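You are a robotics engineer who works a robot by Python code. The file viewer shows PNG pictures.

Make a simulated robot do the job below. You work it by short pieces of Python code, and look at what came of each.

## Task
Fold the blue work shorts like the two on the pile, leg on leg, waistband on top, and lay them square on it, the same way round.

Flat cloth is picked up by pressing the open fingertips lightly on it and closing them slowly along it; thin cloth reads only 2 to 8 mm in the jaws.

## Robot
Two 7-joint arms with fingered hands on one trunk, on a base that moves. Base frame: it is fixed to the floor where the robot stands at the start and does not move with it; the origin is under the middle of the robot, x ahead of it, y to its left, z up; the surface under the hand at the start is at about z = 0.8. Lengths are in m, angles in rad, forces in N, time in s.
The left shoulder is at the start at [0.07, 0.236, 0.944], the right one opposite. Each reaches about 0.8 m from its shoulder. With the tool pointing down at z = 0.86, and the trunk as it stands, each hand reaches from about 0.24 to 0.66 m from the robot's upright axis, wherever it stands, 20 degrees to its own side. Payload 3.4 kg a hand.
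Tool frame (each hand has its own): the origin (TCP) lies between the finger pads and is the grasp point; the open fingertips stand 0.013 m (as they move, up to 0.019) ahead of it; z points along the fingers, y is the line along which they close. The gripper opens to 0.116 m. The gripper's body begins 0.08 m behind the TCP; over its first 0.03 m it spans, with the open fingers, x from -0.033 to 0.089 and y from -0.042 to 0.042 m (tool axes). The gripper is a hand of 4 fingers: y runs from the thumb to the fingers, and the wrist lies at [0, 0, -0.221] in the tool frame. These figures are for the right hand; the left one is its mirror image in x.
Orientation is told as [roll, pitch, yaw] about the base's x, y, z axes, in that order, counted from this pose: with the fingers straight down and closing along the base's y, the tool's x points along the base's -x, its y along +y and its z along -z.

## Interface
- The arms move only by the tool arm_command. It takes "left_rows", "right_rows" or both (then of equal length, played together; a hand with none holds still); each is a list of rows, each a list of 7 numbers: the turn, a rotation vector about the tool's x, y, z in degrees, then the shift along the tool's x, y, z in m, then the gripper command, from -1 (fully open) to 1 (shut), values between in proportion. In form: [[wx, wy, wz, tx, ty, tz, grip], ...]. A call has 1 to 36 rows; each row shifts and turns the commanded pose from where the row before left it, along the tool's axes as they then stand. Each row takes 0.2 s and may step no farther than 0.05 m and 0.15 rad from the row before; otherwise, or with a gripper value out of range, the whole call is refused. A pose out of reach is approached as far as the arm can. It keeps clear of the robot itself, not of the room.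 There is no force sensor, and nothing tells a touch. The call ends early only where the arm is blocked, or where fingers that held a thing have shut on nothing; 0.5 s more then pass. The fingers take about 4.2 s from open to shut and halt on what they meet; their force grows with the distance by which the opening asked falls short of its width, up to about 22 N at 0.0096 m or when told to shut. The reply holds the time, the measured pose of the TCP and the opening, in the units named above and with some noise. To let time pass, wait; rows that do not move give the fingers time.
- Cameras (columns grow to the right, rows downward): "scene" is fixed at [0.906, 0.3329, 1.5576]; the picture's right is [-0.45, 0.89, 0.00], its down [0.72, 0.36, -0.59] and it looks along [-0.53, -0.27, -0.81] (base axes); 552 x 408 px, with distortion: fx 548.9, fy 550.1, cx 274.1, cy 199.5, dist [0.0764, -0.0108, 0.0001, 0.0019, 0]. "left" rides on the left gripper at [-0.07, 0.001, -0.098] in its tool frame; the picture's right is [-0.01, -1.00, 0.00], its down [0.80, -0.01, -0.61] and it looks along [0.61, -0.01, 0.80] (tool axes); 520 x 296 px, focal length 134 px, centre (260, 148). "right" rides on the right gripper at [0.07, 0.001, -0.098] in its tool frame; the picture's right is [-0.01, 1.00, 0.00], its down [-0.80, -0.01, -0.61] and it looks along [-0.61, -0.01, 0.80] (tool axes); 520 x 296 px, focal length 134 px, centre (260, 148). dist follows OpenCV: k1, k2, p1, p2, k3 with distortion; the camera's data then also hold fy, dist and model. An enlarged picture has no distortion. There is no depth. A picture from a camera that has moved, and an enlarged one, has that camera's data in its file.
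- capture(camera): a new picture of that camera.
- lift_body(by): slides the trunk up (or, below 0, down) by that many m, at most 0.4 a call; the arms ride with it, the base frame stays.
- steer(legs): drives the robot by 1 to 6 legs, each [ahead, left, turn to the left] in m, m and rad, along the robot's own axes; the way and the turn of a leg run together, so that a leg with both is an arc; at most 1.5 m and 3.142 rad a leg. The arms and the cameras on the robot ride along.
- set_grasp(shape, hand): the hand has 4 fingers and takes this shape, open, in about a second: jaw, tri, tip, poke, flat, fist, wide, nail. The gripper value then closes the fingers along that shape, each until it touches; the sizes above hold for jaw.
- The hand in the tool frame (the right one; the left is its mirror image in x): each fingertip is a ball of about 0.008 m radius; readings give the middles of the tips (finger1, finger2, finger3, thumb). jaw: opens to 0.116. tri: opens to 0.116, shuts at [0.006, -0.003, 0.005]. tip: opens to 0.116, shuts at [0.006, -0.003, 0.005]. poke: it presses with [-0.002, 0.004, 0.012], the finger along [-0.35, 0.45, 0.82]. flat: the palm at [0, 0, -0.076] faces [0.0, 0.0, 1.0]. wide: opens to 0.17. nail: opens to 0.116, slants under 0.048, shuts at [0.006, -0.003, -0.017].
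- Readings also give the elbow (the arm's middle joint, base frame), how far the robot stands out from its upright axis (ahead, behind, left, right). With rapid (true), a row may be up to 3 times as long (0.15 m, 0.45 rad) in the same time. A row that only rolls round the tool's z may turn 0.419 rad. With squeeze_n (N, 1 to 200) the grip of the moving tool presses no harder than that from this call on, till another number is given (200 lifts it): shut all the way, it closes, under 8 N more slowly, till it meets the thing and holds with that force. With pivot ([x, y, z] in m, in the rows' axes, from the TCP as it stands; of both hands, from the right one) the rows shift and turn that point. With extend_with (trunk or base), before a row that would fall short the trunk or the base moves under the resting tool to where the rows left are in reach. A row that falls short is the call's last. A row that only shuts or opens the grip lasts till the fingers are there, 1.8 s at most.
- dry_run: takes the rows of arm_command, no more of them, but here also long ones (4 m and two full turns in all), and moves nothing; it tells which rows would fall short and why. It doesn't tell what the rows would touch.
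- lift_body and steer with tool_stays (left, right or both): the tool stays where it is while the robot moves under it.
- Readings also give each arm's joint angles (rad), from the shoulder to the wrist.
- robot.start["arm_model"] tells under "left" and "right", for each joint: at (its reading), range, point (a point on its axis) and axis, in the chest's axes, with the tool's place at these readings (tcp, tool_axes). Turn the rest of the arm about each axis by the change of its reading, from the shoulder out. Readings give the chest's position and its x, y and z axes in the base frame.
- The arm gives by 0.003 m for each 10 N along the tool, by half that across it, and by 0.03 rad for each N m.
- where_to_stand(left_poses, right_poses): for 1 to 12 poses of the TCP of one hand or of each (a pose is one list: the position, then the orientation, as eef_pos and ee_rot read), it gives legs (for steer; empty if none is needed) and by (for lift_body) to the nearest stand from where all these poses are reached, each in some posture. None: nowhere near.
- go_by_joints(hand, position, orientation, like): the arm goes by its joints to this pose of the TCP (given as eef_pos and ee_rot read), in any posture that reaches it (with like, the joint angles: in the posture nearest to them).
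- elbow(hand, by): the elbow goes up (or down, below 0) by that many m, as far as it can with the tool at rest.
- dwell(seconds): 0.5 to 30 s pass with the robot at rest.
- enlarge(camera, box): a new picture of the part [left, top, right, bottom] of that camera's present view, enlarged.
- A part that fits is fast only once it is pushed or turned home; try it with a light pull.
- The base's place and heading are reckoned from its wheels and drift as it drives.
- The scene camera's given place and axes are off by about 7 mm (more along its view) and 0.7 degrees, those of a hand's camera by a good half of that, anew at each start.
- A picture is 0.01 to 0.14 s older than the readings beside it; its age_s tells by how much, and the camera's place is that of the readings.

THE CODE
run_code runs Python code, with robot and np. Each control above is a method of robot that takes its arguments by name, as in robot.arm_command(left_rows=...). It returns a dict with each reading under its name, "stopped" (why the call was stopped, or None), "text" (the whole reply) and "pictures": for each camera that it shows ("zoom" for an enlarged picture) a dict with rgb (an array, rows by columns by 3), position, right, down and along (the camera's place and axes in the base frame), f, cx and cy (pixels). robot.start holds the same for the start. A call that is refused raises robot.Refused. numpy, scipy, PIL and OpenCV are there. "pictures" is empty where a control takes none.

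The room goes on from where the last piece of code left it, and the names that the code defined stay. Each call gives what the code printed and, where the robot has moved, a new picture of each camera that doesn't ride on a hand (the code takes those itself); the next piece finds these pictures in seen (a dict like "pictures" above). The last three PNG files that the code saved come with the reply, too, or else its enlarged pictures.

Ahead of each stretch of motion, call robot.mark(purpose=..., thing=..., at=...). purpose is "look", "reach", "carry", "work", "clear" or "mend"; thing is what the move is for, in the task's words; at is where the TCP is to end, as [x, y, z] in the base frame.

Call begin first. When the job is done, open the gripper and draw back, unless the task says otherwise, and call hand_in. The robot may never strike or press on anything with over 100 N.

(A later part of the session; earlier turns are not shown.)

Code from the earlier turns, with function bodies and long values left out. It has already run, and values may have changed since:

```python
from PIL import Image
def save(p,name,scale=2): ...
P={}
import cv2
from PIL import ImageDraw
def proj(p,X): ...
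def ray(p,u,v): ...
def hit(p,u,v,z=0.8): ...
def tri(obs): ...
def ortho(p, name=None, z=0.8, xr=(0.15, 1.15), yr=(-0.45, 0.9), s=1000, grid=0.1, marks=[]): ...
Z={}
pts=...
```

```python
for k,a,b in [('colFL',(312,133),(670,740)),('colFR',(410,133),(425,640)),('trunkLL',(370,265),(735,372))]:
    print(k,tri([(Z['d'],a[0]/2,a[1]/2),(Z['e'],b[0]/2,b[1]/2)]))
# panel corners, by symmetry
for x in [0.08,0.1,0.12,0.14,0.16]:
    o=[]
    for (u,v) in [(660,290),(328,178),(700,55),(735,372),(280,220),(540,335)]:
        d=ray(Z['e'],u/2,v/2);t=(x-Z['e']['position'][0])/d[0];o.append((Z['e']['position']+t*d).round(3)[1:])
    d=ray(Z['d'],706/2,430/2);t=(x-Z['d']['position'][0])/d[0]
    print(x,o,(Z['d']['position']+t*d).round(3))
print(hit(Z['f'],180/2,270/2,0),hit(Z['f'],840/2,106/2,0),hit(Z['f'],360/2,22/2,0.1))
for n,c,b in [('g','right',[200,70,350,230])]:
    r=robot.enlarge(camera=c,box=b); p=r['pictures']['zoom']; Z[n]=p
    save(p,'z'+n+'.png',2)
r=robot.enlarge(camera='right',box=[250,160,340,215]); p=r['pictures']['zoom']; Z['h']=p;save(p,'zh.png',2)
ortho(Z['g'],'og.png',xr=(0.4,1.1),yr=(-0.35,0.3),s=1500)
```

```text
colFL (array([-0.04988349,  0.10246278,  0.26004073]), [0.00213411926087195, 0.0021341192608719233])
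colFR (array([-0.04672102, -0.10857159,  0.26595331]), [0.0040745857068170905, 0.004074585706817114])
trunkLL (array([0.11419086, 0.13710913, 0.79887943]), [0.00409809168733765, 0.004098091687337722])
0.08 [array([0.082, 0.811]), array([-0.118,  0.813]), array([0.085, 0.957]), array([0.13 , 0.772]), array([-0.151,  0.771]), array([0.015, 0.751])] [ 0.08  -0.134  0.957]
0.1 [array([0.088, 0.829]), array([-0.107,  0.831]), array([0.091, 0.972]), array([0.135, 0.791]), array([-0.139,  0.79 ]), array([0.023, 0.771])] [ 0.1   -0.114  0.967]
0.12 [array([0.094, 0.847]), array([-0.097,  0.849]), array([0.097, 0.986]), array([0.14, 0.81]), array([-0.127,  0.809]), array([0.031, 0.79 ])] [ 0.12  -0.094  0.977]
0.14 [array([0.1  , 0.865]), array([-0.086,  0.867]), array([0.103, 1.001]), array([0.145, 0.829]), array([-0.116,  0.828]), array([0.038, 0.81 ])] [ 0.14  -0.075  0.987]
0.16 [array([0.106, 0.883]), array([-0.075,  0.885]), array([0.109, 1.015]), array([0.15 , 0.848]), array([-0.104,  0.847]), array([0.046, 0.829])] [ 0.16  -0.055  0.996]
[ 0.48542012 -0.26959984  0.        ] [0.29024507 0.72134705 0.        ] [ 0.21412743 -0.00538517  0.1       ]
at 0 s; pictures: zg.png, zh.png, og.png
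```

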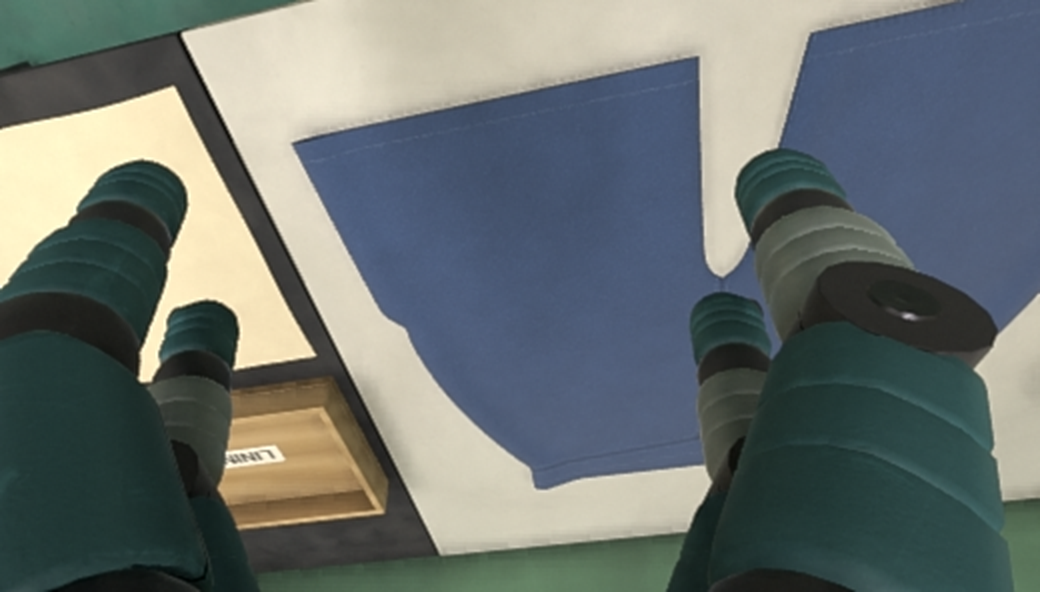

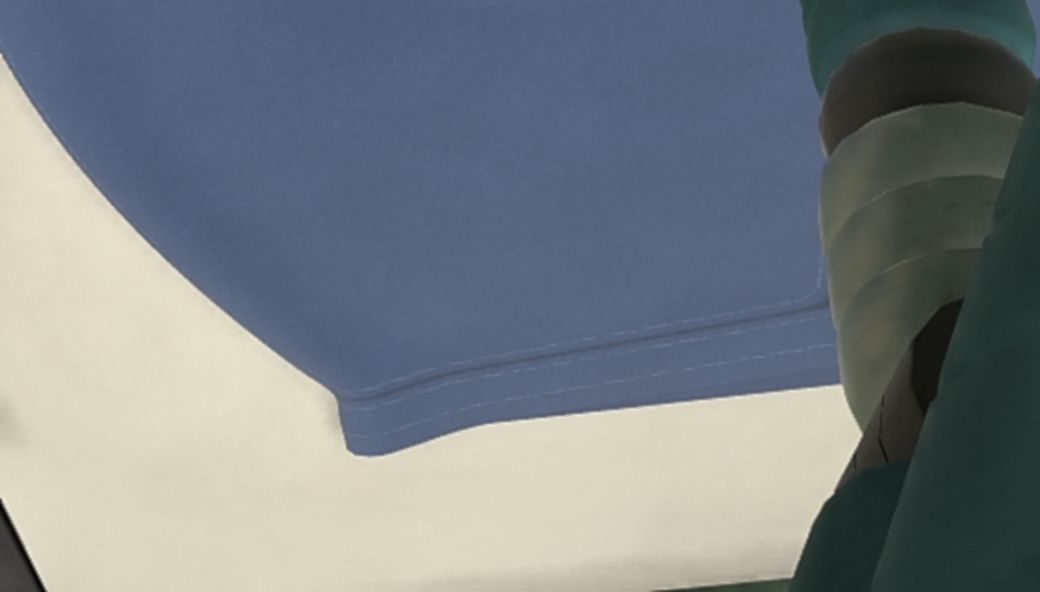

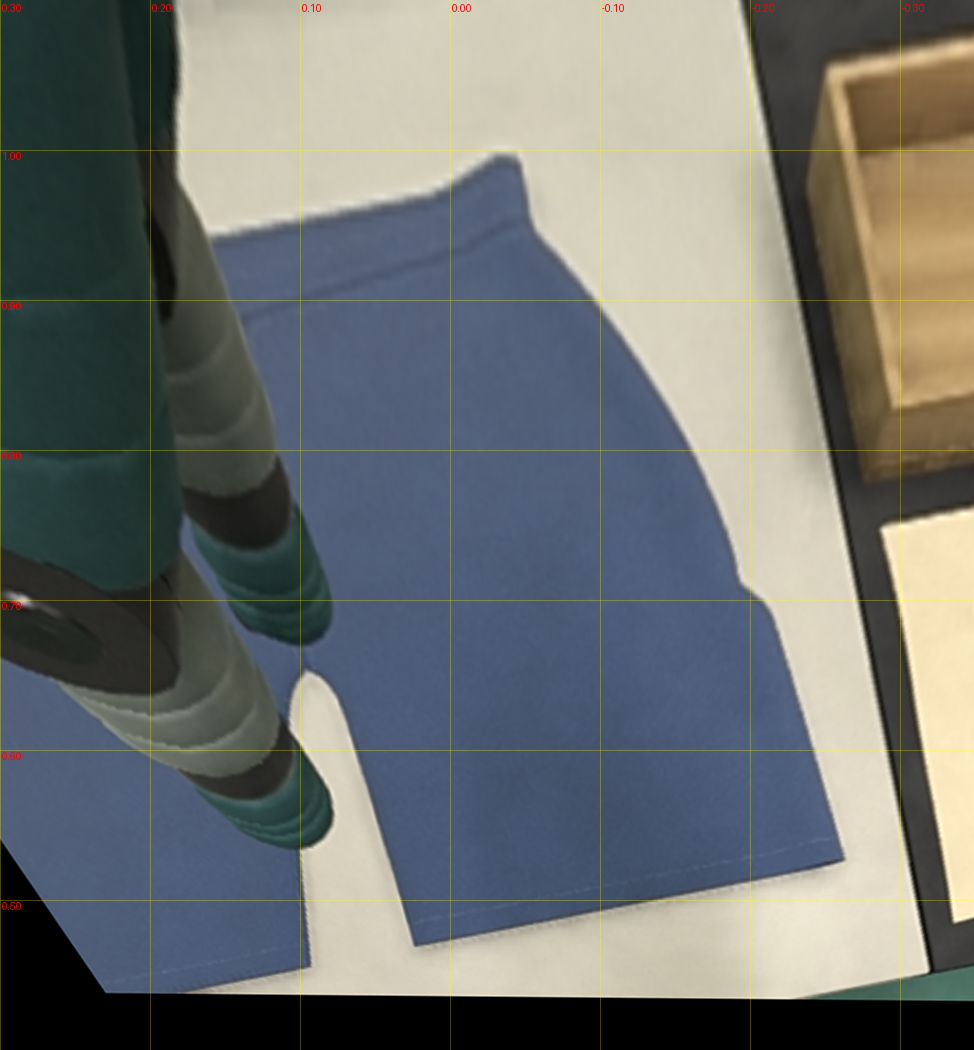

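```python
TH=np.radians(10.7)
Rt=np.array([[np.cos(TH),-np.sin(TH),0],[np.sin(TH),np.cos(TH),0],[0,0,1]])
def T(X): return np.asarray(X,float)@Rt      # base -> table (u,v,z)
def B(U): return np.asarray(U,float)@Rt.T
np.set_printoptions(precision=4,suppress=True,linewidth=160)
def z2(n,u,v): return (Z[n],u/2-.25,v/2-.25)
for k,o in [('top NR',[z2('b',940,118),z2('a',815,168),z2('c',226,440)]),('low NR',[z2('b',943,168),z2('a',812,132),z2('c',282,420)])]:
    X,e=tri(o);print(k,T(X),np.array(e)); X,e=tri(o[:2]);print('  hands',T(X),np.array(e))
print('wall L',T(hit(P['left'],668/3,385/3,0)),T(hit(P['left'],735/3,565/3,0)),T(hit(Z['f'],878/2,90/2,0)),T(hit(Z['f'],900/2,0,0)))
print('legs',T(hit(Z['f'],180/2,270/2,0)),T(hit(Z['f'],840/2,106/2,0)))
print('table',[T(hit(P[c],u/3,v/3,0.797)) for c,u,v in [('left',390,427),('left',1504,241),('left',0,15),('right',551,236),('right',757,660),('right',1445,594),('right',1515,0)]])
for c in ['scene','left','right']:
    print(c,{k:T(hit(P[c],u-.5,v-.5,0.801))[:2] for k,o in pts.items() for cc,u,v in o if cc==c})
print('pile b',[T(hit(*z2('b',u,v),z)) for u,v,z in [(535,218,.82),(940,118,.83),(595,238,.805),(943,168,.81),(190,68,.825),(120,37,.83),(220,80,.803),(340,15,.83)]])
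print('pile a',[T(hit(*z2('a',u,v),z)) for u,v,z in [(600,464,.835),(586,437,.815),(1000,418,.835),(815,168,.83)]])
print('waist',[T(hit(*z2('h',u,v),z)) for u,v,z in [(348,452,.81),(338,398,.81),(485,424,.802),(835,384,.802)]])
def orthoT(p,name=None,z=0.8,ur=(0.3,1.15),vr=(-0.45,0.75),s=1000,grid=0.1,marks=[],lines=[]):
    H=int((ur[1]-ur[0])*s);W=int((vr[1]-vr[0])*s)
    xs=ur[1]-(np.arange(H)+.5)/s; ys=vr[1]-(np.arange(W)+.5)/s
    X=B(np.stack(list(np.meshgrid(xs,ys,indexing='ij'))+[np.full((H,W),z)],-1))
    u,v=proj(p,X)
    im=cv2.remap(p['rgb'].astype(np.uint8),u.astype(np.float32),v.astype(np.float32),cv2.INTER_CUBIC)
    I=Image.fromarray(im);D=ImageDraw.Draw(I,'RGBA')
    if grid:
        for x in np.arange(np.ceil(ur[0]/grid)*grid,ur[1],grid):
            r=(ur[1]-x)*s;D.line([(0,r),(W,r)],fill=(255,255,0,60));D.text((2,r),'%.2f'%x,fill=(255,0,0,255))
        for y in np.arange(np.ceil(vr[0]/grid)*grid,vr[1],grid):
            c=(vr[1]-y)*s;D.line([(c,0),(c,H)],fill=(255,255,0,60));D.text((c+2,2),'%.2f'%y,fill=(255,0,0,255))
    for m in marks:
        c=(vr[1]-m[1])*s;r=(ur[1]-m[0])*s;D.ellipse([c-4,r-4,c+4,r+4],outline=(255,0,0,255))
    for L in lines:
        D.line([((vr[1]-m[1])*s,(ur[1]-m[0])*s) for m in L],fill=(255,60,60,200))
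    if name:I.save(name)
    return I
orthoT(P['right'],'o_right.png');orthoT(P['scene'],'o_scene.png')
```

```text
top NR [0.6238 0.3136 0.819 ] [0.002  0.0108 0.0094]
  hands [0.6179 0.3112 0.8278] [0.0053 0.0053]
low NR [0.6107 0.3254 0.8002] [0.0017 0.0097 0.0085]
  hands [0.6058 0.3233 0.8079] [0.0048 0.0048]
wall L [-0.0042  0.6748  0.    ] [-0.9833  0.6913  0.    ] [0.411  0.7022 0.    ] [0.3179 0.6926 0.    ]
legs [ 0.4269 -0.355   0.    ] [0.4191 0.6549 0.    ]
table [array([0.391 , 0.6811, 0.797 ]), array([ 0.3941, -0.3945,  0.797 ]), array([0.7212, 0.6849, 0.797 ]), array([ 0.3851, -0.3981,  0.797 ]), array([ 1.1331, -0.4014,  0.797 ]), array([1.1253, 0.7147, 0.797 ]), array([0.3809, 0.2542, 0.797 ])]
scene {'hemLo': array([0.4743, 0.2817]), 'hemLi': array([ 0.4713, -0.0055]), 'hemRi': array([ 0.4702, -0.0779]), 'hemRo': array([ 0.461 , -0.3708]), 'tabR': array([ 0.3836, -0.4121]), 'crotch': array([ 0.6633, -0.0439])}
left {'hemLo': array([0.4712, 0.2849]), 'hemLi': array([0.4723, 0.0034]), 'hemRi': array([ 0.4734, -0.0651]), 'hemRo': array([ 0.472 , -0.3535]), 'tabR': array([ 0.3976, -0.3859])}
right {'hemLo': array([0.4637, 0.2992]), 'hemLi': array([0.465 , 0.0065]), 'hemRi': array([ 0.4653, -0.0649]), 'hemRo': array([ 0.4676, -0.3544]), 'tabR': array([ 0.3836, -0.3965]), 'crotch': array([ 0.6589, -0.0281])}
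pile b [array([0.6244, 0.5021, 0.82  ]), array([0.6223, 0.3081, 0.83  ]), array([0.6153, 0.4935, 0.805 ]), array([0.6098, 0.3204, 0.81  ]), array([0.6879, 0.5918, 0.825 ]), array([0.6976, 0.6025, 0.83  ]), array([0.6901, 0.6083, 0.803 ]), array([0.6879, 0.5151, 0.83  ])]
pile a [array([0.8777, 0.3207, 0.835 ]), array([0.8676, 0.3226, 0.815 ]), array([0.875 , 0.5932, 0.835 ]), array([0.6116, 0.3101, 0.83  ])]
waist [array([ 0.9528, -0.229 ,  0.81  ]), array([ 0.9107, -0.2286,  0.81  ]), array([ 0.9556, -0.168 ,  0.802 ]), array([ 0.9538, -0.0198,  0.802 ])]
at 0 s; pictures: o_right.png, o_scene.png
```

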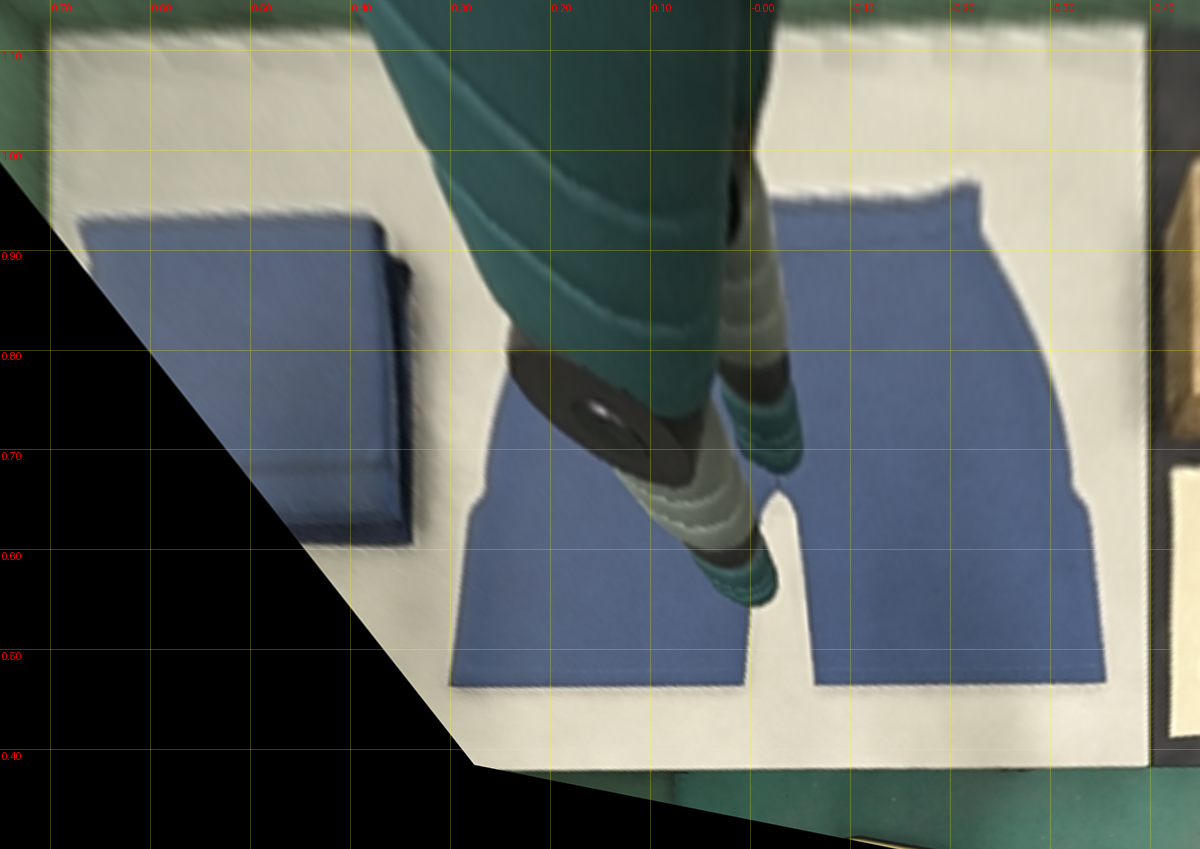

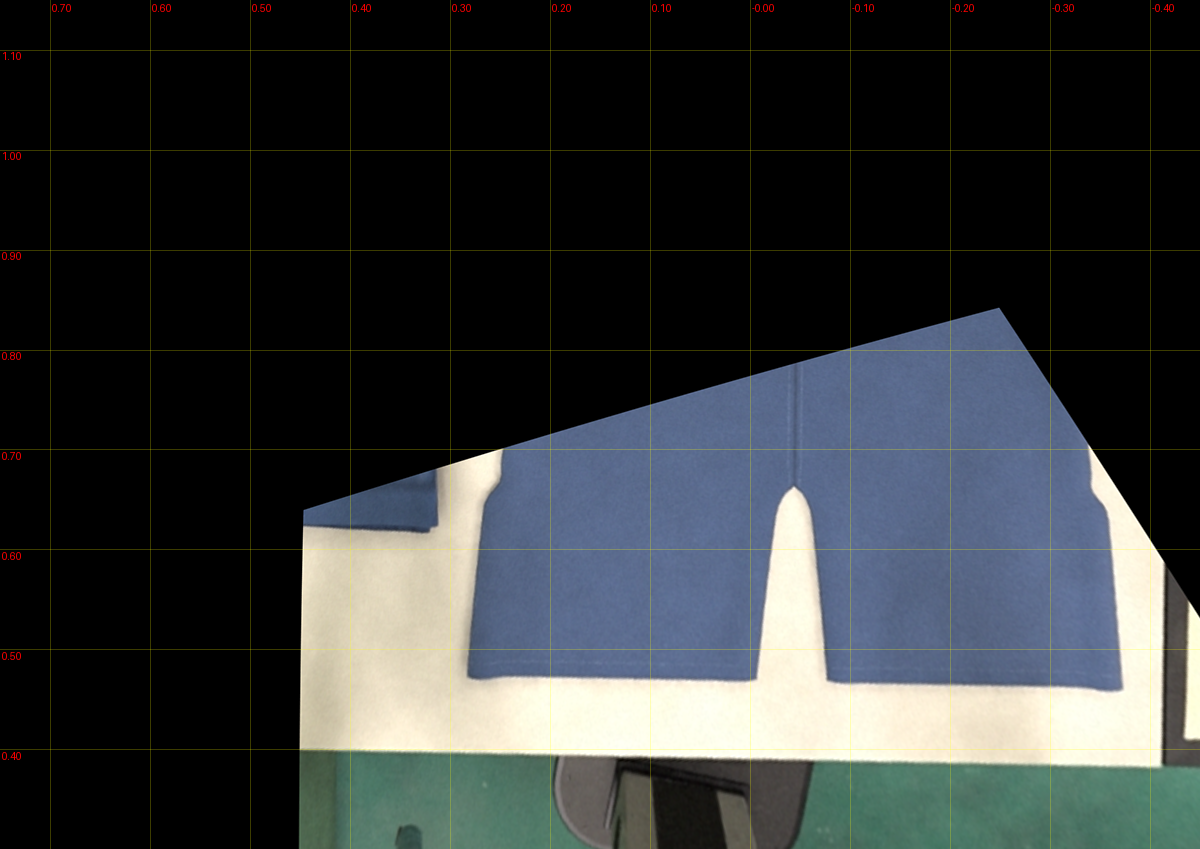

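```python
from scipy.spatial.transform import Rotation as Rot
from scipy.optimize import least_squares
R0=np.diag([-1.,1,-1])
def Rz(a): return Rot.from_euler('z',a).as_matrix()
def Rx(a): return Rot.from_euler('x',a).as_matrix()
def Ry(a): return Rot.from_euler('y',a).as_matrix()
def rpy2R(r): return Rot.from_euler('xyz',r).as_matrix()@R0
def R2rpy(R): return Rot.from_matrix(R@R0.T).as_euler('xyz')
AM=robot.start['arm_model']
def fk(h,q):
    m=AM[h];R=np.eye(3);t=np.zeros(3);ps=[]
    for i in range(7):
        p=np.array(m['point'][i]);a=np.array(m['axis'][i]);a=a/np.linalg.norm(a)
        ps.append(R@p+t)
        Ri=Rot.from_rotvec(a*(q[i]-m['at'][i])).as_matrix()
        t=R@(p-Ri@p)+t;R=R@Ri
    return R@np.array(m['tcp'])+t,R@np.array(m['tool_axes']).T,np.array(ps)
print(fk('left',AM['left']['at']))
def pose(U,yaw): return list(B(U))+[0,0,TH+yaw]
for nm,l,r in [('fold1 start',[pose([.93,-.21,.81],0)],[pose([.5,-.33,.81],0)]),
   ('fold1 end',[pose([.93,.15,.81],0)],[pose([.5,.27,.81],0)]),
   ('fold1 both',[pose([.93,-.21,.81],0),pose([.93,.15,.81],0)],[pose([.5,-.33,.81],0),pose([.5,.27,.81],0)]),
   ('waist',[pose([.93,.13,.81],np.pi/2)],[pose([.93,0,.81],np.pi/2)]),
   ('pile',[pose([.86,.56,.85],np.pi/2)],[pose([.86,.35,.85],np.pi/2)])]:
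    try:
        r_=robot.where_to_stand(left_poses=l,right_poses=r);print(nm,r_['text'][:300])
    except Exception as e: print(nm,e)
```

```text
(array([0.4504, 0.301 , 0.1347]), array([[-1.    , -0.0021,  0.0058],
       [-0.0021,  1.    ,  0.0004],
       [-0.0058,  0.0004, -1.    ]]), array([[0.0676, 0.1686, 0.0004],
       [0.0676, 0.2355, 0.0004],
       [0.0981, 0.2805, 0.0619],
       [0.1913, 0.3674, 0.2076],
       [0.273 , 0.3614, 0.2672],
       [0.4491, 0.3009, 0.3561],
       [0.4494, 0.3009, 0.3011]]))
fold1 start legs: [[0.225, 0.0, 0.0], [0.0, 0.0, -1.047]]
by: 0.1
fold1 end legs: [[0.3, 0.3, 0.0], [0.0, 0.0, -0.262]]
by: 0.3
fold1 both legs: None
by: None
waist legs: [[0.375, 0.15, 0.0], [0.0, 0.0, 0.262]]
by: 0.1
pile legs: [[0.3, 0.375, 0.0], [0.0, 0.0, 0.262]]
by: 0.1
at 0 s; pictures: scene
```

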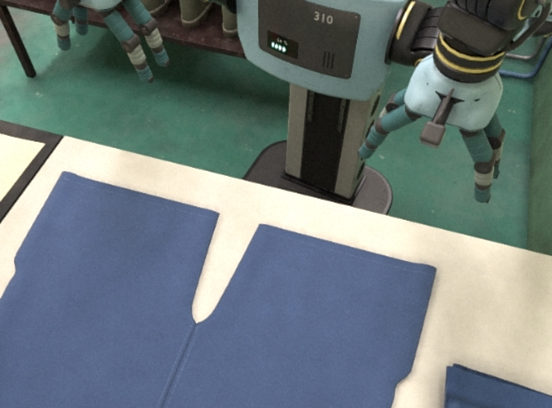

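```python
SH={'left':np.array([0.0676,0.2355,0]),'right':np.array([0.0676,-0.2367,0])}
def rel(U,Rtab,st,cz):
    # table pose -> chest frame; st=(u,v,delta)
    Rr=Rz(st[2]); return Rr.T@(np.array(U)-[st[0],st[1],cz]),Rr.T@Rtab
def ik(h,p,R,q0,w=0.02):
    rg=np.array(AM[h]['range'])
    def f(q):
        P_,R_,_=fk(h,q)
        return np.r_[(P_-p)*10,Rot.from_matrix(R_@R.T).as_rotvec()*2,w*(q-q0)]
    s=least_squares(f,np.clip(q0,rg[:,0]+1e-3,rg[:,1]-1e-3),bounds=(rg[:,0],rg[:,1]))
    P_,R_,ps=fk(h,s.x)
    return s.x,np.linalg.norm(P_-p),np.linalg.norm(Rot.from_matrix(R_@R.T).as_rotvec()),ps
qL=np.array([2.0,0.5,-1.6,1.0,-1.2,1.6,-0.8]);qR=np.array(AM['right']['at'])
qLf=np.array(AM['left']['at']);qLf[4]-=np.pi;qLf[5]*=-1;qLf[6]-=np.pi
print(fk('left',qLf)[:2])
def show(h,U,Rtab,st,cz,q0):
    p,R=rel(U,Rtab,st,cz);q,e,er,ps=ik(h,p,R,q0)
    w=p-0.221*R[:,2]
    el=Rz(st[2])@ps[3]+[st[0],st[1],cz]
    print(h[0],np.round(U,3),'wrist',w.round(2),'d %.3f'%np.linalg.norm(w-SH[h]),'err %.3f %.2f'%(e,er),q.round(2),'elbowT',el.round(2))
    return q
cz=1.14
for d in [-40,-50]:
  for s0,s1 in [((0.31,0.03),(0.28,0.30))]:
    st0=(*s0,np.radians(d));st1=(*s1,np.radians(d));print(d)
    a=show('left',[.925,-.205,.815],R0,st0,cz,qLf);b=show('right',[.5,-.33,.815],R0,st0,cz,qR)
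    a=show('left',[.925,-.15,.93],R0,st0,cz,a);b=show('right',[.5,-.16,1.06],R0,st0,cz,b)
    a=show('left',[.925,.15,.815],R0,st1,cz,a);b=show('right',[.5,.275,.815],R0,st1,cz,b)
```

```text
(array([0.4503, 0.301 , 0.1348]), array([[-1.    , -0.0021,  0.0057],
       [-0.0021,  1.    ,  0.0005],
       [-0.0057,  0.0005, -1.    ]]))
-40
l [ 0.925 -0.205  0.815] wrist [ 0.62  0.22 -0.1 ] d 0.565 err 0.000 0.00 [ 1.64  0.2  -2.4   0.66 -0.84  1.17 -0.6 ] elbowT [0.75 0.02 1.14]
r [ 0.5   -0.33   0.815] wrist [ 0.38 -0.15 -0.1 ] d 0.337 err 0.000 0.00 [ 2.14  0.47 -2.57  2.1  -1.38  0.74  2.16] elbowT [ 0.31 -0.42  1.26]
l [ 0.925 -0.15   0.93 ] wrist [0.59 0.26 0.01] d 0.520 err 0.000 0.00 [ 2.03  0.45 -2.44  1.12 -0.87  1.24 -0.52] elbowT [0.76 0.09 1.23]
r [ 0.5  -0.16  1.06] wrist [ 0.27 -0.02  0.14] d 0.325 err 0.000 0.00 [ 2.56  0.39 -1.88  2.16 -0.71  1.25  2.34] elbowT [ 0.28 -0.35  1.36]
l [0.925 0.15  0.815] wrist [ 0.59  0.3  -0.1 ] d 0.537 err 0.000 0.00 [ 1.77  0.47 -2.47  0.97 -0.9   1.06 -0.63] elbowT [0.74 0.36 1.17]
r [0.5   0.275 0.815] wrist [ 0.18  0.12 -0.1 ] d 0.392 err 0.001 0.01 [ 1.88 -0.4  -2.    1.85 -1.4   0.97  3.  ] elbowT [0.44 0.03 1.2 ]
-50
l [ 0.925 -0.205  0.815] wrist [ 0.58  0.32 -0.1 ] d 0.525 err 0.000 0.00 [ 1.83  0.53 -2.53  1.08 -0.89  1.02 -0.47] elbowT [0.78 0.02 1.18]
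r [ 0.5   -0.33   0.815] wrist [ 0.4  -0.09 -0.1 ] d 0.378 err 0.000 0.00 [ 2.07  0.24 -2.46  1.92 -1.23  0.75  2.  ] elbowT [ 0.29 -0.39  1.25]
l [ 0.925 -0.15   0.93 ] wrist [0.53 0.36 0.01] d 0.481 err 0.000 0.00 [ 2.21  0.76 -2.57  1.39 -0.99  1.2  -0.42] elbowT [0.79 0.1  1.25]
r [ 0.5  -0.16  1.06] wrist [0.27 0.02 0.14] d 0.357 err 0.000 0.00 [ 2.52  0.22 -1.83  2.02 -0.7   1.25  2.21] elbowT [ 0.25 -0.32  1.36]
l [0.925 0.15  0.815] wrist [ 0.53  0.4  -0.1 ] d 0.500 err 0.000 0.00 [ 1.93  0.79 -2.57  1.26 -1.03  1.   -0.52] elbowT [0.77 0.37 1.19]
r [0.5   0.275 0.815] wrist [ 0.16  0.15 -0.1 ] d 0.413 err 0.000 0.00 [ 1.48 -0.4  -1.86  1.76 -1.7   1.33  2.88] elbowT [ 0.4  -0.    1.11]
at 0 s; pictures: none, as the robot has not moved
```

```python
def boxd(p,lo=np.array([-0.17,-0.15,-0.165]),hi=np.array([0.125,0.15,0.3])):
    return np.linalg.norm(np.maximum(0,np.maximum(lo-p,p-hi)),axis=-1)
def seg(a,b,n=8): return a+np.linspace(0,1,n)[:,None]*(b-a)
def ik_best(h,p,R,q0):
    rg=np.array(AM[h]['range'])
    def f(q):
        P_,R_,ps=fk(h,q)
        lim=np.maximum(0,0.25-np.minimum(q-rg[:,0],rg[:,1]-q))
        cl=np.maximum(0,0.09-boxd(np.r_[seg(ps[3],ps[5])]))
        return np.r_[(P_-p)*50,Rot.from_matrix(R_@R.T).as_rotvec()*10,0.01*(q-q0),lim*.5,cl*2]
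    s=least_squares(f,np.clip(q0,rg[:,0]+1e-3,rg[:,1]-1e-3),bounds=(rg[:,0],rg[:,1]),max_nfev=40)
    q=s.x;P_,R_,ps=fk(h,q)
    return q,np.linalg.norm(P_-p),np.minimum(q-rg[:,0],rg[:,1]-q).min(),boxd(np.r_[seg(ps[3],ps[5]),seg(ps[5],P_)]).min(),ps
import time;t0=time.time()
qr=np.array([1.7,-0.1,-1.8,1.6,-1.3,1.3,2.6])
for d in [-30,-45,-60]:
  for u0 in [0.14,0.19,0.24]:
    for v0 in [0.26,0.33]:
      st=(u0,v0,np.radians(d));cz=1.10
      p,R=rel([.51,.275,.82],R0,st,cz);q,e,m,c,ps=ik_best('right',p,R,qr)
      ds=[]
      for tl in [0,15,30]:
        p2,R2=rel([.925,.15,.82],Ry(-np.radians(tl))@R0,st,cz);ds.append(np.linalg.norm(p2-.221*R2[:,2]-SH['left']))
      print(d,u0,v0,'R: p',p[:2].round(2),'err %.3f marg %.2f clear %.3f'%(e,m,c),q.round(2),'L d',np.round(ds,3))
print(time.time()-t0)
```

```text
-30 0.14 0.26 R: p [0.31 0.2 ] err 0.000 marg 0.01 clear 0.178 [ 1.34 -0.39 -1.57  1.25 -1.8   1.58  2.68] L d [0.673 0.622 0.578]
-30 0.14 0.33 R: p [0.35 0.14] err 0.000 marg 0.25 clear 0.207 [ 1.46 -0.16 -1.65  1.45 -1.67  1.49  2.66] L d [0.705 0.657 0.615]
-30 0.19 0.26 R: p [0.27 0.17] err 0.000 marg 0.10 clear 0.146 [ 1.13 -0.3  -1.47  1.51 -2.01  1.76  2.8 ] L d [0.628 0.578 0.536]
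-30 0.19 0.33 R: p [0.3  0.11] err 0.000 marg 0.22 clear 0.180 [ 1.88 -0.17 -1.97  1.69 -1.29  1.1   2.78] L d [0.662 0.615 0.576]
-30 0.24 0.26 R: p [0.23 0.15] err 0.000 marg 0.01 clear 0.101 [ 2.01 -0.39 -1.94  1.72 -1.19  1.01  2.97] L d [0.584 0.536 0.495]
-30 0.24 0.33 R: p [0.26 0.09] err 0.000 marg 0.15 clear 0.136 [ 2.18 -0.25 -2.09  1.9  -1.06  0.82  2.83] L d [0.62  0.575 0.538]
-45 0.14 0.26 R: p [0.25 0.27] err 0.033 marg 0.00 clear 0.140 [ 1.25 -0.4  -1.57  1.39 -1.9   1.46  2.56] L d [0.618 0.566 0.521]
-45 0.14 0.33 R: p [0.3  0.22] err 0.010 marg 0.00 clear 0.176 [ 1.32 -0.4  -1.57  1.26 -1.82  1.54  2.45] L d [0.647 0.598 0.556]
-45 0.19 0.26 R: p [0.22 0.24] err 0.020 marg 0.00 clear 0.109 [ 1.19 -0.4  -1.57  1.5  -1.94  1.58  2.66] L d [0.572 0.521 0.478]
-45 0.19 0.33 R: p [0.27 0.19] err 0.000 marg 0.05 clear 0.145 [ 1.28 -0.35 -1.57  1.44 -1.85  1.63  2.58] L d [0.603 0.555 0.515]
-45 0.24 0.26 R: p [0.18 0.2 ] err 0.009 marg 0.00 clear 0.070 [ 1.1  -0.4  -1.57  1.62 -2.    1.72  2.76] L d [0.527 0.477 0.436]
-45 0.24 0.33 R: p [0.23 0.15] err 0.000 marg 0.15 clear 0.105 [ 1.23 -0.25 -1.58  1.7  -1.89  1.69  2.72] L d [0.561 0.514 0.476]
-60 0.14 0.26 R: p [0.17 0.33] err 0.065 marg 0.00 clear 0.089 [ 1.03 -0.4  -1.57  1.53 -2.11  1.4   2.41] L d [0.576 0.523 0.477]
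-60 0.14 0.33 R: p [0.23 0.29] err 0.044 marg 0.00 clear 0.129 [ 1.21 -0.4  -1.57  1.42 -1.94  1.42  2.33] L d [0.6   0.549 0.506]
-60 0.19 0.26 R: p [0.15 0.28] err 0.049 marg 0.00 clear 0.062 [ 0.96 -0.4  -1.57  1.62 -2.15  1.55  2.47] L d [0.529 0.476 0.431]
-60 0.19 0.33 R: p [0.21 0.25] err 0.027 marg 0.00 clear 0.105 [ 1.17 -0.4  -1.57  1.51 -1.96  1.55  2.41] L d [0.555 0.505 0.463]
-60 0.24 0.26 R: p [0.12 0.24] err 0.034 marg 0.00 clear 0.031 [ 0.83 -0.4  -1.57  1.71 -2.24  1.74  2.51] L d [0.482 0.43  0.387]
-60 0.24 0.33 R: p [0.18 0.21] err 0.011 marg 0.00 clear 0.073 [ 1.11 -0.4  -1.57  1.61 -2.    1.7   2.49] L d [0.511 0.462 0.422]
0.7187206745147705
at 0 s; pictures: none, as the robot has not moved
```

```python
def rows_between(p0,Ra,poses,grips):
    rows=[]
    for (p,R),g in zip(poses,grips):
        w=np.degrees(Rot.from_matrix(Ra.T@R).as_rotvec());t=Ra.T@(np.array(p)-p0)
        rows.append([float(x) for x in list(w)+list(t)+[g]]);p0=np.array(p);Ra=R
    return rows
S=robot.start
def cur(h,s=None):
    s=s or S
    return np.array(s[h+'_eef_pos']),rpy2R(s[h+'_ee_rot'])
def dry(h,lst,cz):
    ps=[]
    for U,Rtab,st in lst:
        p,R=rel(U,Rtab,st,cz);ps.append((p+np.array(S['chest position']),R))
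    r=robot.dry_run(**{h+'_rows':rows_between(*cur(h),ps,[0]*len(ps))});return r['text']
for (u0,v0,d) in [(0.26,0.03,-45),(0.25,0.04,-48),(0.27,0.02,-42)]:
    st0=(u0,v0,np.radians(d));st1=(u0,v0+.30,np.radians(d));cz=1.07
    p2,R2=rel([.912,-.21,.815],R0,st0,cz);print((u0,v0,d),'L d',np.linalg.norm(p2-.221*R2[:,2]-SH['left']))
    for Re in [R0,Ry(np.radians(12))@R0]:
        print(dry('right',[([.505,-.335,.815],R0,st0),([.505,-.18,1.02],R0,st0),([.505,.21,.93],Re,st1),([.505,.28,.815],Re,st1),([.505,.31,.815],Re,st1)],cz))
```

```text
(0.26, 0.03, -45) L d 0.5669202575820874
right hand would fall short: row 5 (row 5: the arm would meet the robot's body; short by 0.029 m and 0.0 rad; the last pose is in reach with the trunk moved by 0.05 m; with extend_with the robot looks for a place from which the rows are in reach)
right fingertips at the last pose, as now bent (base frame): [[0.129, 0.192, 0.684], [0.156, 0.219, 0.684], [0.249, 0.126, 0.684], [0.222, 0.099, 0.684]]
right hand would fall short: row 4, 5 (row 4: the arm would meet the robot's body; short by 0.008 m and 0.0 rad; no clear posture reaches the last pose from here; it does with the base 0.0 m ahead and 0.1 to the left; it does with the tool turned by [0.0, 0.262, -0.035] rad about the base axes; with extend_with the robot looks for a place from which the rows are in reach)
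right fingertips at the last pose, as now bent (base frame): [[0.128, 0.192, 0.688], [0.155, 0.218, 0.68], [0.248, 0.125, 0.68], [0.222, 0.099, 0.688]]
(0.25, 0.04, -48) L d 0.5692091054626094
right hand would fall short: row 5 (row 5: the arm would meet the robot's body; short by 0.029 m and 0.0 rad; the last pose is in reach with the trunk moved by 0.05 m; with extend_with the robot looks for a place from which the rows are in reach)
right fingertips at the last pose, as now bent (base frame): [[0.133, 0.2, 0.684], [0.158, 0.228, 0.684], [0.256, 0.14, 0.684], [0.231, 0.111, 0.684]]
right hand would fall short: row 4, 5 (row 4: the arm would meet the robot's body; short by 0.034 m and 0.0 rad; no clear posture reaches the last pose from here; it does with the base 0.0 m ahead and 0.1 to the left; it does with the tool turned by [0.175, 0.192, -0.052] rad about the base axes; with extend_with the robot looks for a place from which the rows are in reach)
right fingertips at the last pose, as now bent (base frame): [[0.132, 0.199, 0.688], [0.157, 0.227, 0.68], [0.255, 0.138, 0.68], [0.23, 0.111, 0.688]]
(0.27, 0.02, -42) L d 0.5648989031472
right hand would fall short: row 5 (row 5: the arm would meet the robot's body; short by 0.03 m and 0.0 rad; the last pose is in reach with the trunk moved by 0.05 m; with extend_with the robot looks for a place from which the rows are in reach)
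right fingertips at the last pose, as now bent (base frame): [[0.124, 0.186, 0.684], [0.153, 0.212, 0.684], [0.241, 0.114, 0.684], [0.213, 0.088, 0.684]]
right hand would fall short: row 5 (row 5: the arm would meet the robot's body; short by 0.026 m and 0.0 rad; the last pose is in reach with the trunk moved by 0.05 m; with extend_with the robot looks for a place from which the rows are in reach)
right fingertips at the last pose, as now bent (base frame): [[0.124, 0.186, 0.688], [0.152, 0.211, 0.68], [0.24, 0.113, 0.68], [0.212, 0.088, 0.688]]
at 0 s; pictures: scene
```

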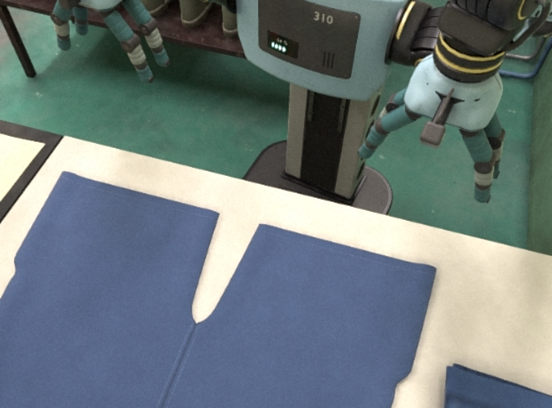

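```python
import re
def short(t): return t.split('\n')[0][:170]
for (u0,v0,d,cz) in [(0.27,0.02,-43,1.07),(0.28,0.02,-42,1.12),(0.28,0.02,-42,1.15)]:
    st0=(u0,v0,np.radians(d));st1=(u0,v0+.31,np.radians(d))
    p2,R2=rel([.912,-.21,.815],R0,st0,cz);print((u0,v0,d,cz),'L d',np.linalg.norm(p2-.221*R2[:,2]-SH['left']))
    for yaw in [0,180]:
        Rg=Rz(np.radians(yaw))@R0
        pre=[([.505,-.335,1.0],Rz(np.radians(yaw/2))@R0,st0)]
        print(' ',yaw,short(dry('right',pre+[([.505,-.335,.815],Rg,st0),([.505,-.18,1.02],Rg,st0),([.505,.21,.93],Rg,st1),([.505,.28,.815],Rg,st1),([.505,.31,.82],Rg,st1),([.505,.33,.84],Rg,st1),([.505,.30,.95],Rg,st1)],cz)))
```

```text
(0.27, 0.02, -43, 1.07) L d 0.5608616373445964
  0 right hand would fall short: row 6, 7, 8 (row 6: the arm would meet the robot's body; short by 0.027 m and 0.0 rad; the last pose is in reach with the trunk moved by -0.1
  180 right hand would fall short: row 7 (row 7: the arm would meet the robot's body; short by 0.004 m and 0.0 rad; another posture of the arm reaches the last pose; with exten
(0.28, 0.02, -42, 1.12) L d 0.5625185399050465
  0 right hand would fall short: row 6, 7, 8 (row 6: the arm would meet the robot's body; short by 0.009 m and 0.0 rad; the last pose is in reach with the trunk moved by 0.15
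  180 right hand would fall short: row 8 (row 8: the arm would meet the robot's body; short by 0.085 m and 0.0 rad; the last pose is in reach with the trunk moved by 0.05 m; wi
(0.28, 0.02, -42, 1.15) L d 0.5677738174105119
  0 right hand would fall short: row 8 (row 8: the arm would meet the robot's body; short by 0.088 m and 0.0 rad; the last pose is in reach with the trunk moved by 0.1 m; wit
  180 right hand would fall short: row 8 (row 8: the arm would meet the robot's body; short by 0.009 m and 0.0 rad; the last pose is in reach with the trunk moved by 0.05 m; wi
at 0 s; pictures: scene
```

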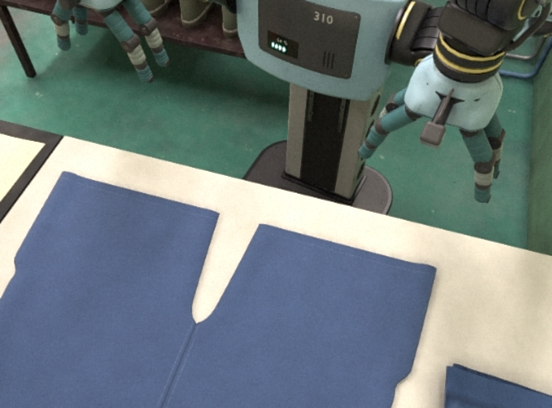

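```python
st0=(0.29,0.01,np.radians(-42));CZ=1.144
robot.mark(purpose='reach',thing='right edge of the blue work shorts (waistband corner and hem corner)',at=[float(x) for x in B([.912,-.21,.815])])
S=robot.lift_body(by=0.2);print(S['chest position'],S['stopped'])
pL,RL=rel([.90,-.21,0.99],R0,st0,CZ)
q,e,m,c,ps=ik_best('left',pL,RL,np.array([2.0,0.5,-2.0,1.0,-1.0,1.5,-0.5]));print(q,e,m,ps[3])
tgt=pL+np.array([0,0,CZ])
S=robot.go_by_joints(hand='left',position=[float(x) for x in tgt],orientation=[float(x) for x in R2rpy(RL)],like=[float(x) for x in q])
print(S['text'])
```

```text
[0.0031, 0.0007, 1.1433] None
[ 1.9441  0.4687 -2.1019  0.9715 -1.0955  1.484  -0.446 ] 1.0822891094680018e-08 0.46370152099828976 [0.3103 0.337  0.0806]
time: 8.6
left_eef_pos: [0.602, 0.245, 0.9893]
left_ee_rot: [0.0, -0.002, 0.735]
left_finger_gap: 0.116
left_shape: jaw
left_fingertips: [[-0.0189, 0.0658, 0.0054], [0.0187, 0.0657, 0.0048], [0.0189, -0.0656, 0.0044], [-0.0193, -0.0663, 0.0047]]
left_joint angles: [1.946, 0.496, -2.07, 1.014, -1.131, 1.491, -0.417]
left_elbow: [0.31, 0.3439, 1.224]
right_eef_pos: [0.4595, -0.1322, 1.2624]
right_ee_rot: [0.0, 0.002, 0.0]
right_finger_gap: 0.116
right_shape: jaw
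right_fingertips: [[0.0191, 0.0657, 0.0048], [-0.0188, 0.066, 0.005], [-0.0193, -0.0661, 0.005], [0.0188, -0.0663, 0.0045]]
right_joint angles: [2.67, 0.232, -2.3, 1.077, -0.518, 1.852, 2.155]
right_elbow: [0.21, -0.278, 1.3769]
trunk travel left (down, up): [-0.65, 0.29]
robot x, y, heading: [0.0001, 0.0005, 0.003]
stands out: [0.68, 0.26, 0.42, 0.36]
chest position: [0.0036, 0.0005, 1.1441]
chest axes: [[1.0, -0.0001, -0.0031], [0.0001, 1.0, -0.0004], [0.0031, 0.0004, 1.0]]
at 9 s; pictures: scene
```

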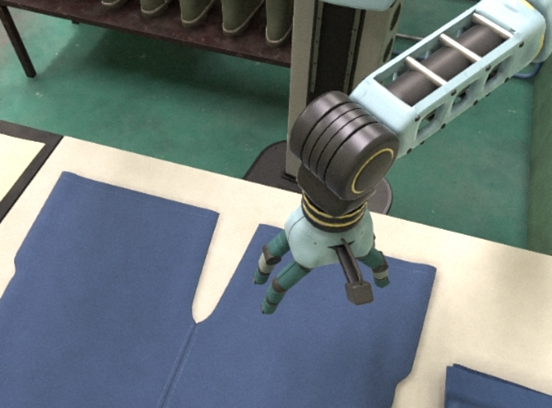

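```python
LOG=[]
def cap(c):
    p=robot.capture(camera=c)['pictures'][c];return p
def zoom(c,b): return robot.enlarge(camera=c,box=[int(x) for x in b])['pictures']['zoom']
P1={c:cap(c) for c in ['scene','left','right']};S1=S
save(P1['left'],'left.png',3)
Z['r1']=zoom('right',[260,60,520,208]);save(Z['r1'],'z1.png',3)
orthoT(P1['right'],'o_right.png')
```

```text
at 9 s; pictures: left.png, z1.png, o_right.png
```

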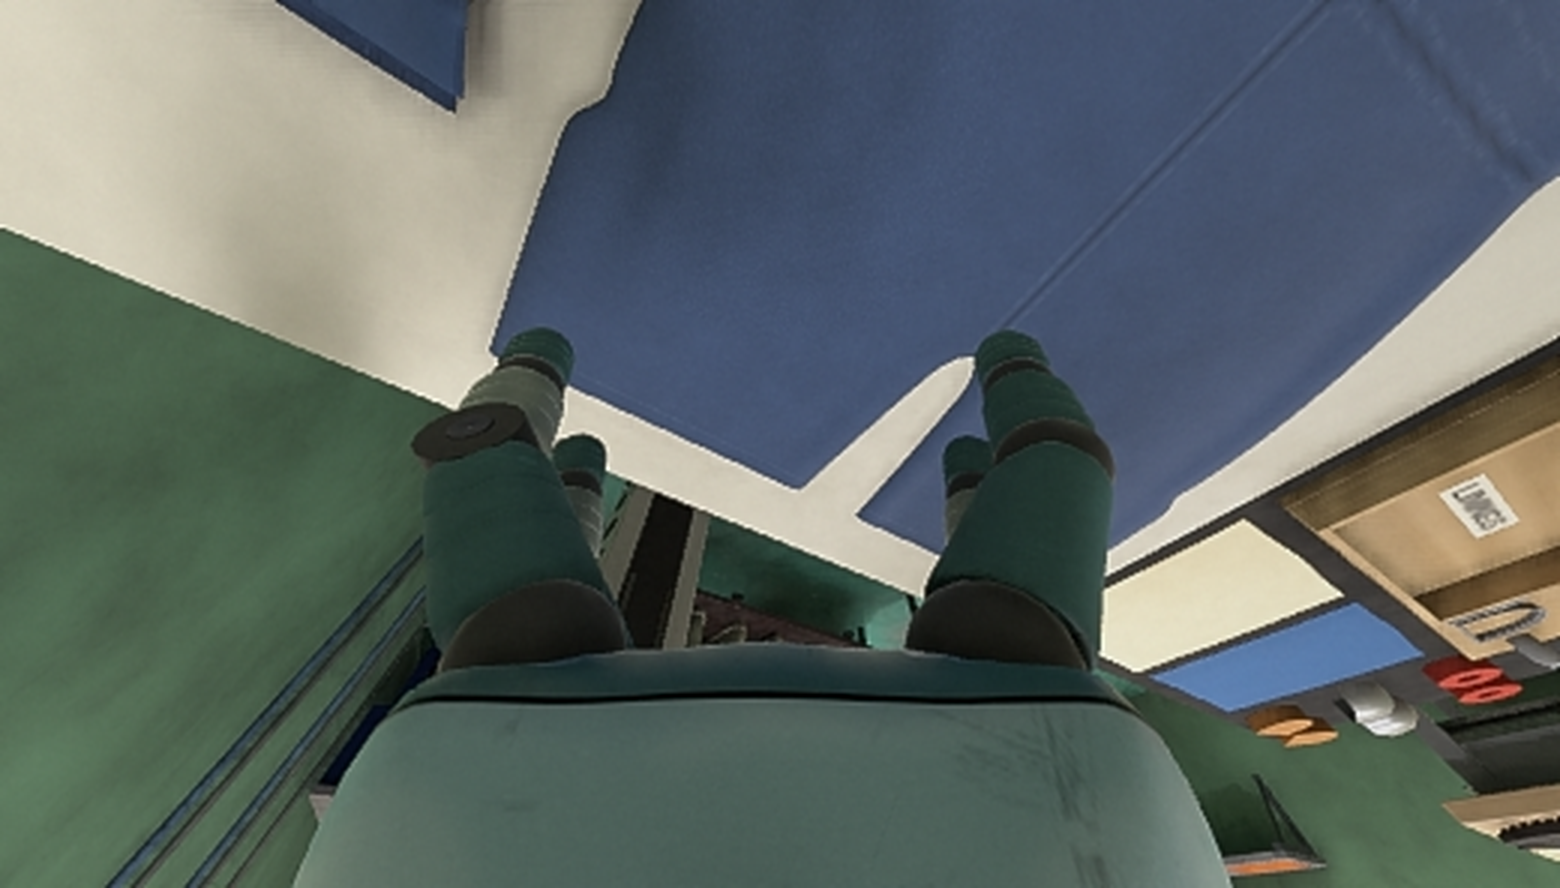

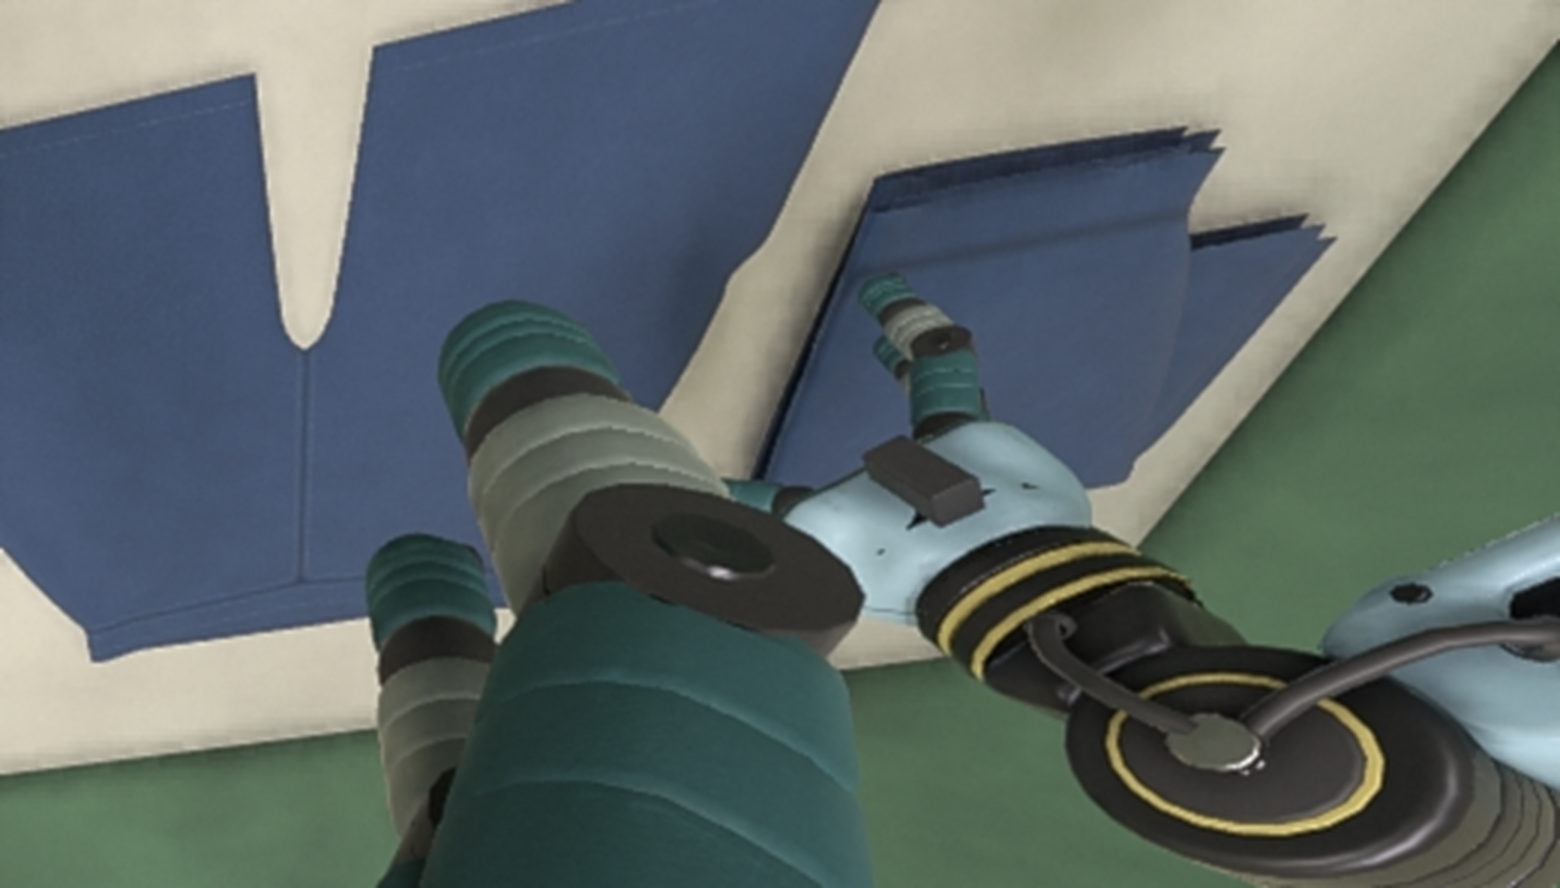

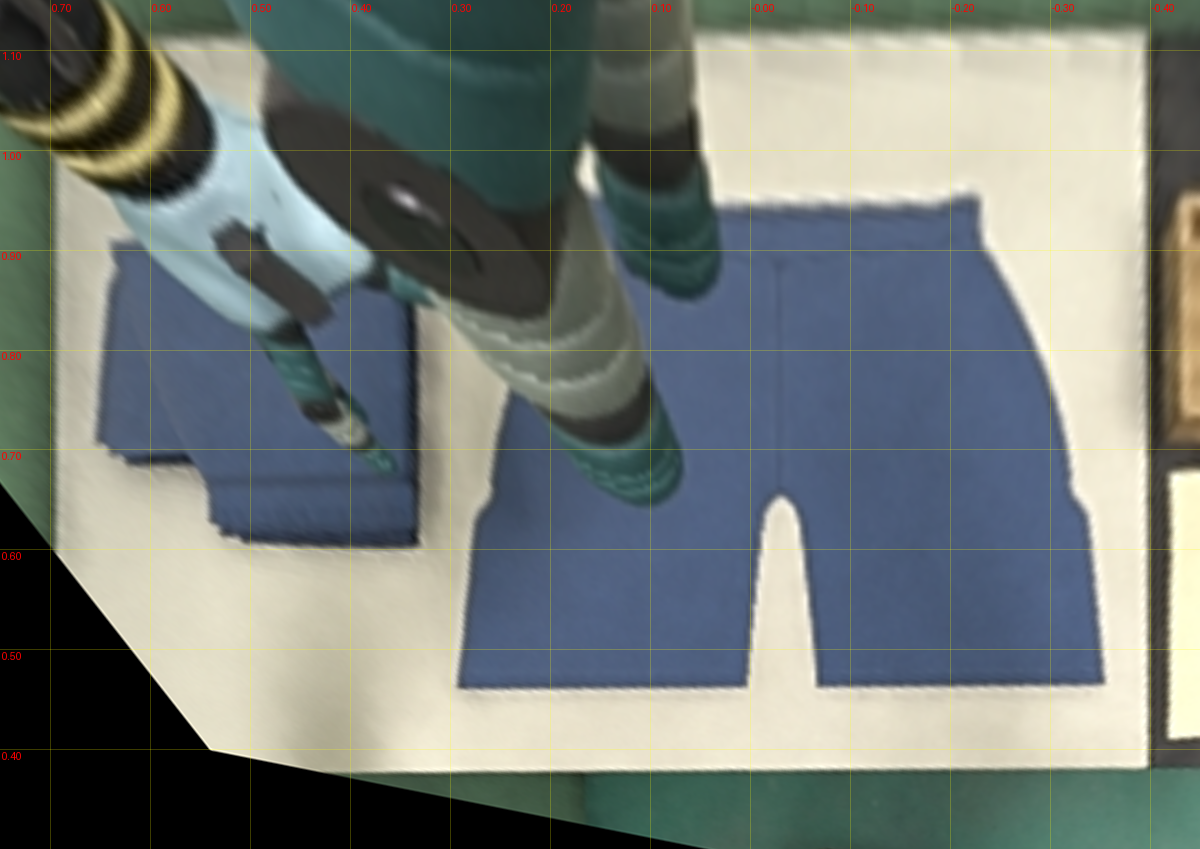

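```python
from scipy.spatial.transform import Slerp
def G(gap): return float(np.clip(1-2*gap/0.116,-1,1))
def ease(n):
    t=np.arange(1,n+1)/n
    return 0.5*t+0.5*(0.5-0.5*np.cos(np.pi*t))
def line(p0,Ra,p1,Rb,n):
    s=Slerp([0,1],Rot.from_matrix([Ra,Rb]))
    return [(p0+(np.array(p1)-p0)*t,s(min(1,t)).as_matrix()) for t in ease(n)]
GR={'left':-1.,'right':-1.}
def state(s=None):
    s=s or S
    for h in ['left','right']:
        p,R=cur(h,s);print(h,'T',T(p),'rpyT',np.degrees(R2rpy(Rt.T@R)).round(1),'gap',s[h+'_finger_gap'],'q',s[h+'_joint angles'],'elbT',T(s[h+'_elbow']).round(2))
    x,y,hd=s['robot x, y, heading'];print('t',s['time'],'base T',T([x,y,0])[:2],np.degrees(hd-TH).round(1),'chest z',s['chest position'][2],'stopped',s['stopped'])
def go(left=None,right=None,gl=None,gr=None,start=None,dry=False,**kw):
    global S
    a={}
    for h,ps,g in [('left',left,gl),('right',right,gr)]:
        if ps is None: continue
        g=GR[h] if g is None else g
        gs=[g]*len(ps) if np.isscalar(g) else list(g)
        p0,Ra=start[h] if start and h in start else cur(h)
        a[h+'_rows']=rows_between(p0,Ra,ps,gs)
        if not dry: GR[h]=gs[-1]
    if dry: return robot.dry_run(**a)['text']
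    S=robot.arm_command(**a,**kw);return S
pR,RR=rel([.505,-.33,0.99],R0,st0,CZ)
n=10
pl=cur('left')
go(left=[pl]*n,right=line(*cur('right'),pR+[0.003,0,CZ],RR,n),gl=G(.056),gr=G(.056))
state();print(S['left_fingertips'],S['right_fingertips'])
def leg_to(st):
    x,y,hd=S['robot x, y, heading']
    d=Rz(hd).T@(B([st[0],st[1],0])-[x,y,0]);a=st[2]+TH-hd
    if abs(a)>1e-4: d=Rz(-a/2)@d/(np.sin(a/2)/(a/2))
    return [float(d[0]),float(d[1]),float(a)]
P2={c:cap(c) for c in ['scene','left','right']};S2=S
print(leg_to(st0))
S=robot.steer(legs=[leg_to(st0)]);state();print(S['text'][:200])
P3={c:cap(c) for c in ['scene','left','right']};S3=S
save(P3['left'],'left.png',3);save(P3['right'],'right.png',3)
```

```text
left T [0.6356 0.1288 0.9896] rpyT [ 0.   0.  31.3] gap 0.0556 q [1.948, 0.499, -2.068, 1.023, -1.129, 1.491, -0.415] elbT [0.37 0.28 1.23]
right T [ 0.3631 -0.1795  0.9901] rpyT [-0.2  0.1 31. ] gap 0.056 q [2.414, 0.548, -2.232, 2.058, -0.983, 1.173, 1.99] elbT [ 0.18 -0.4   1.32]
t 11.9 base T [0.0002 0.0005] -10.5 chest z 1.1442 stopped None
[[-0.0192, 0.0357, 0.0056], [0.0198, 0.036, 0.0054], [0.0196, -0.0353, 0.005], [-0.0194, -0.0365, 0.0046]] [[0.019, 0.0359, 0.0054], [-0.0187, 0.0357, 0.0051], [-0.0192, -0.0354, 0.0057], [0.0191, -0.0364, 0.0047]]
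[0.25891709493101134, 0.13852154527035812, -0.5492880558742251]
left T [ 0.8958 -0.2033  0.9885] rpyT [0.1 0.2 0.5] gap 0.0556 q [1.955, 0.506, -2.07, 1.035, -1.131, 1.491, -0.408] elbT [0.74 0.07 1.23]
right T [ 0.5036 -0.3285  0.9896] rpyT [-0.1  0.1  0.6] gap 0.056 q [2.419, 0.553, -2.231, 2.068, -0.984, 1.173, 1.988] elbT [ 0.23 -0.42  1.32]
t 13.9 base T [0.2836 0.0111] -41.2 chest z 1.1442 stopped None
time: 13.9
left_eef_pos: [0.918, -0.0334, 0.9885]
left_ee_rot: [0.002, 0.003, 0.196]
left_finger_gap: 0.0556
left_shape: jaw
left_fingertips: [[-0.0192, 0.0357, 0.0056], [0.0198, 0.036, 0.0054], [0.01
at 14 s; pictures: scene, left.png, right.png
```

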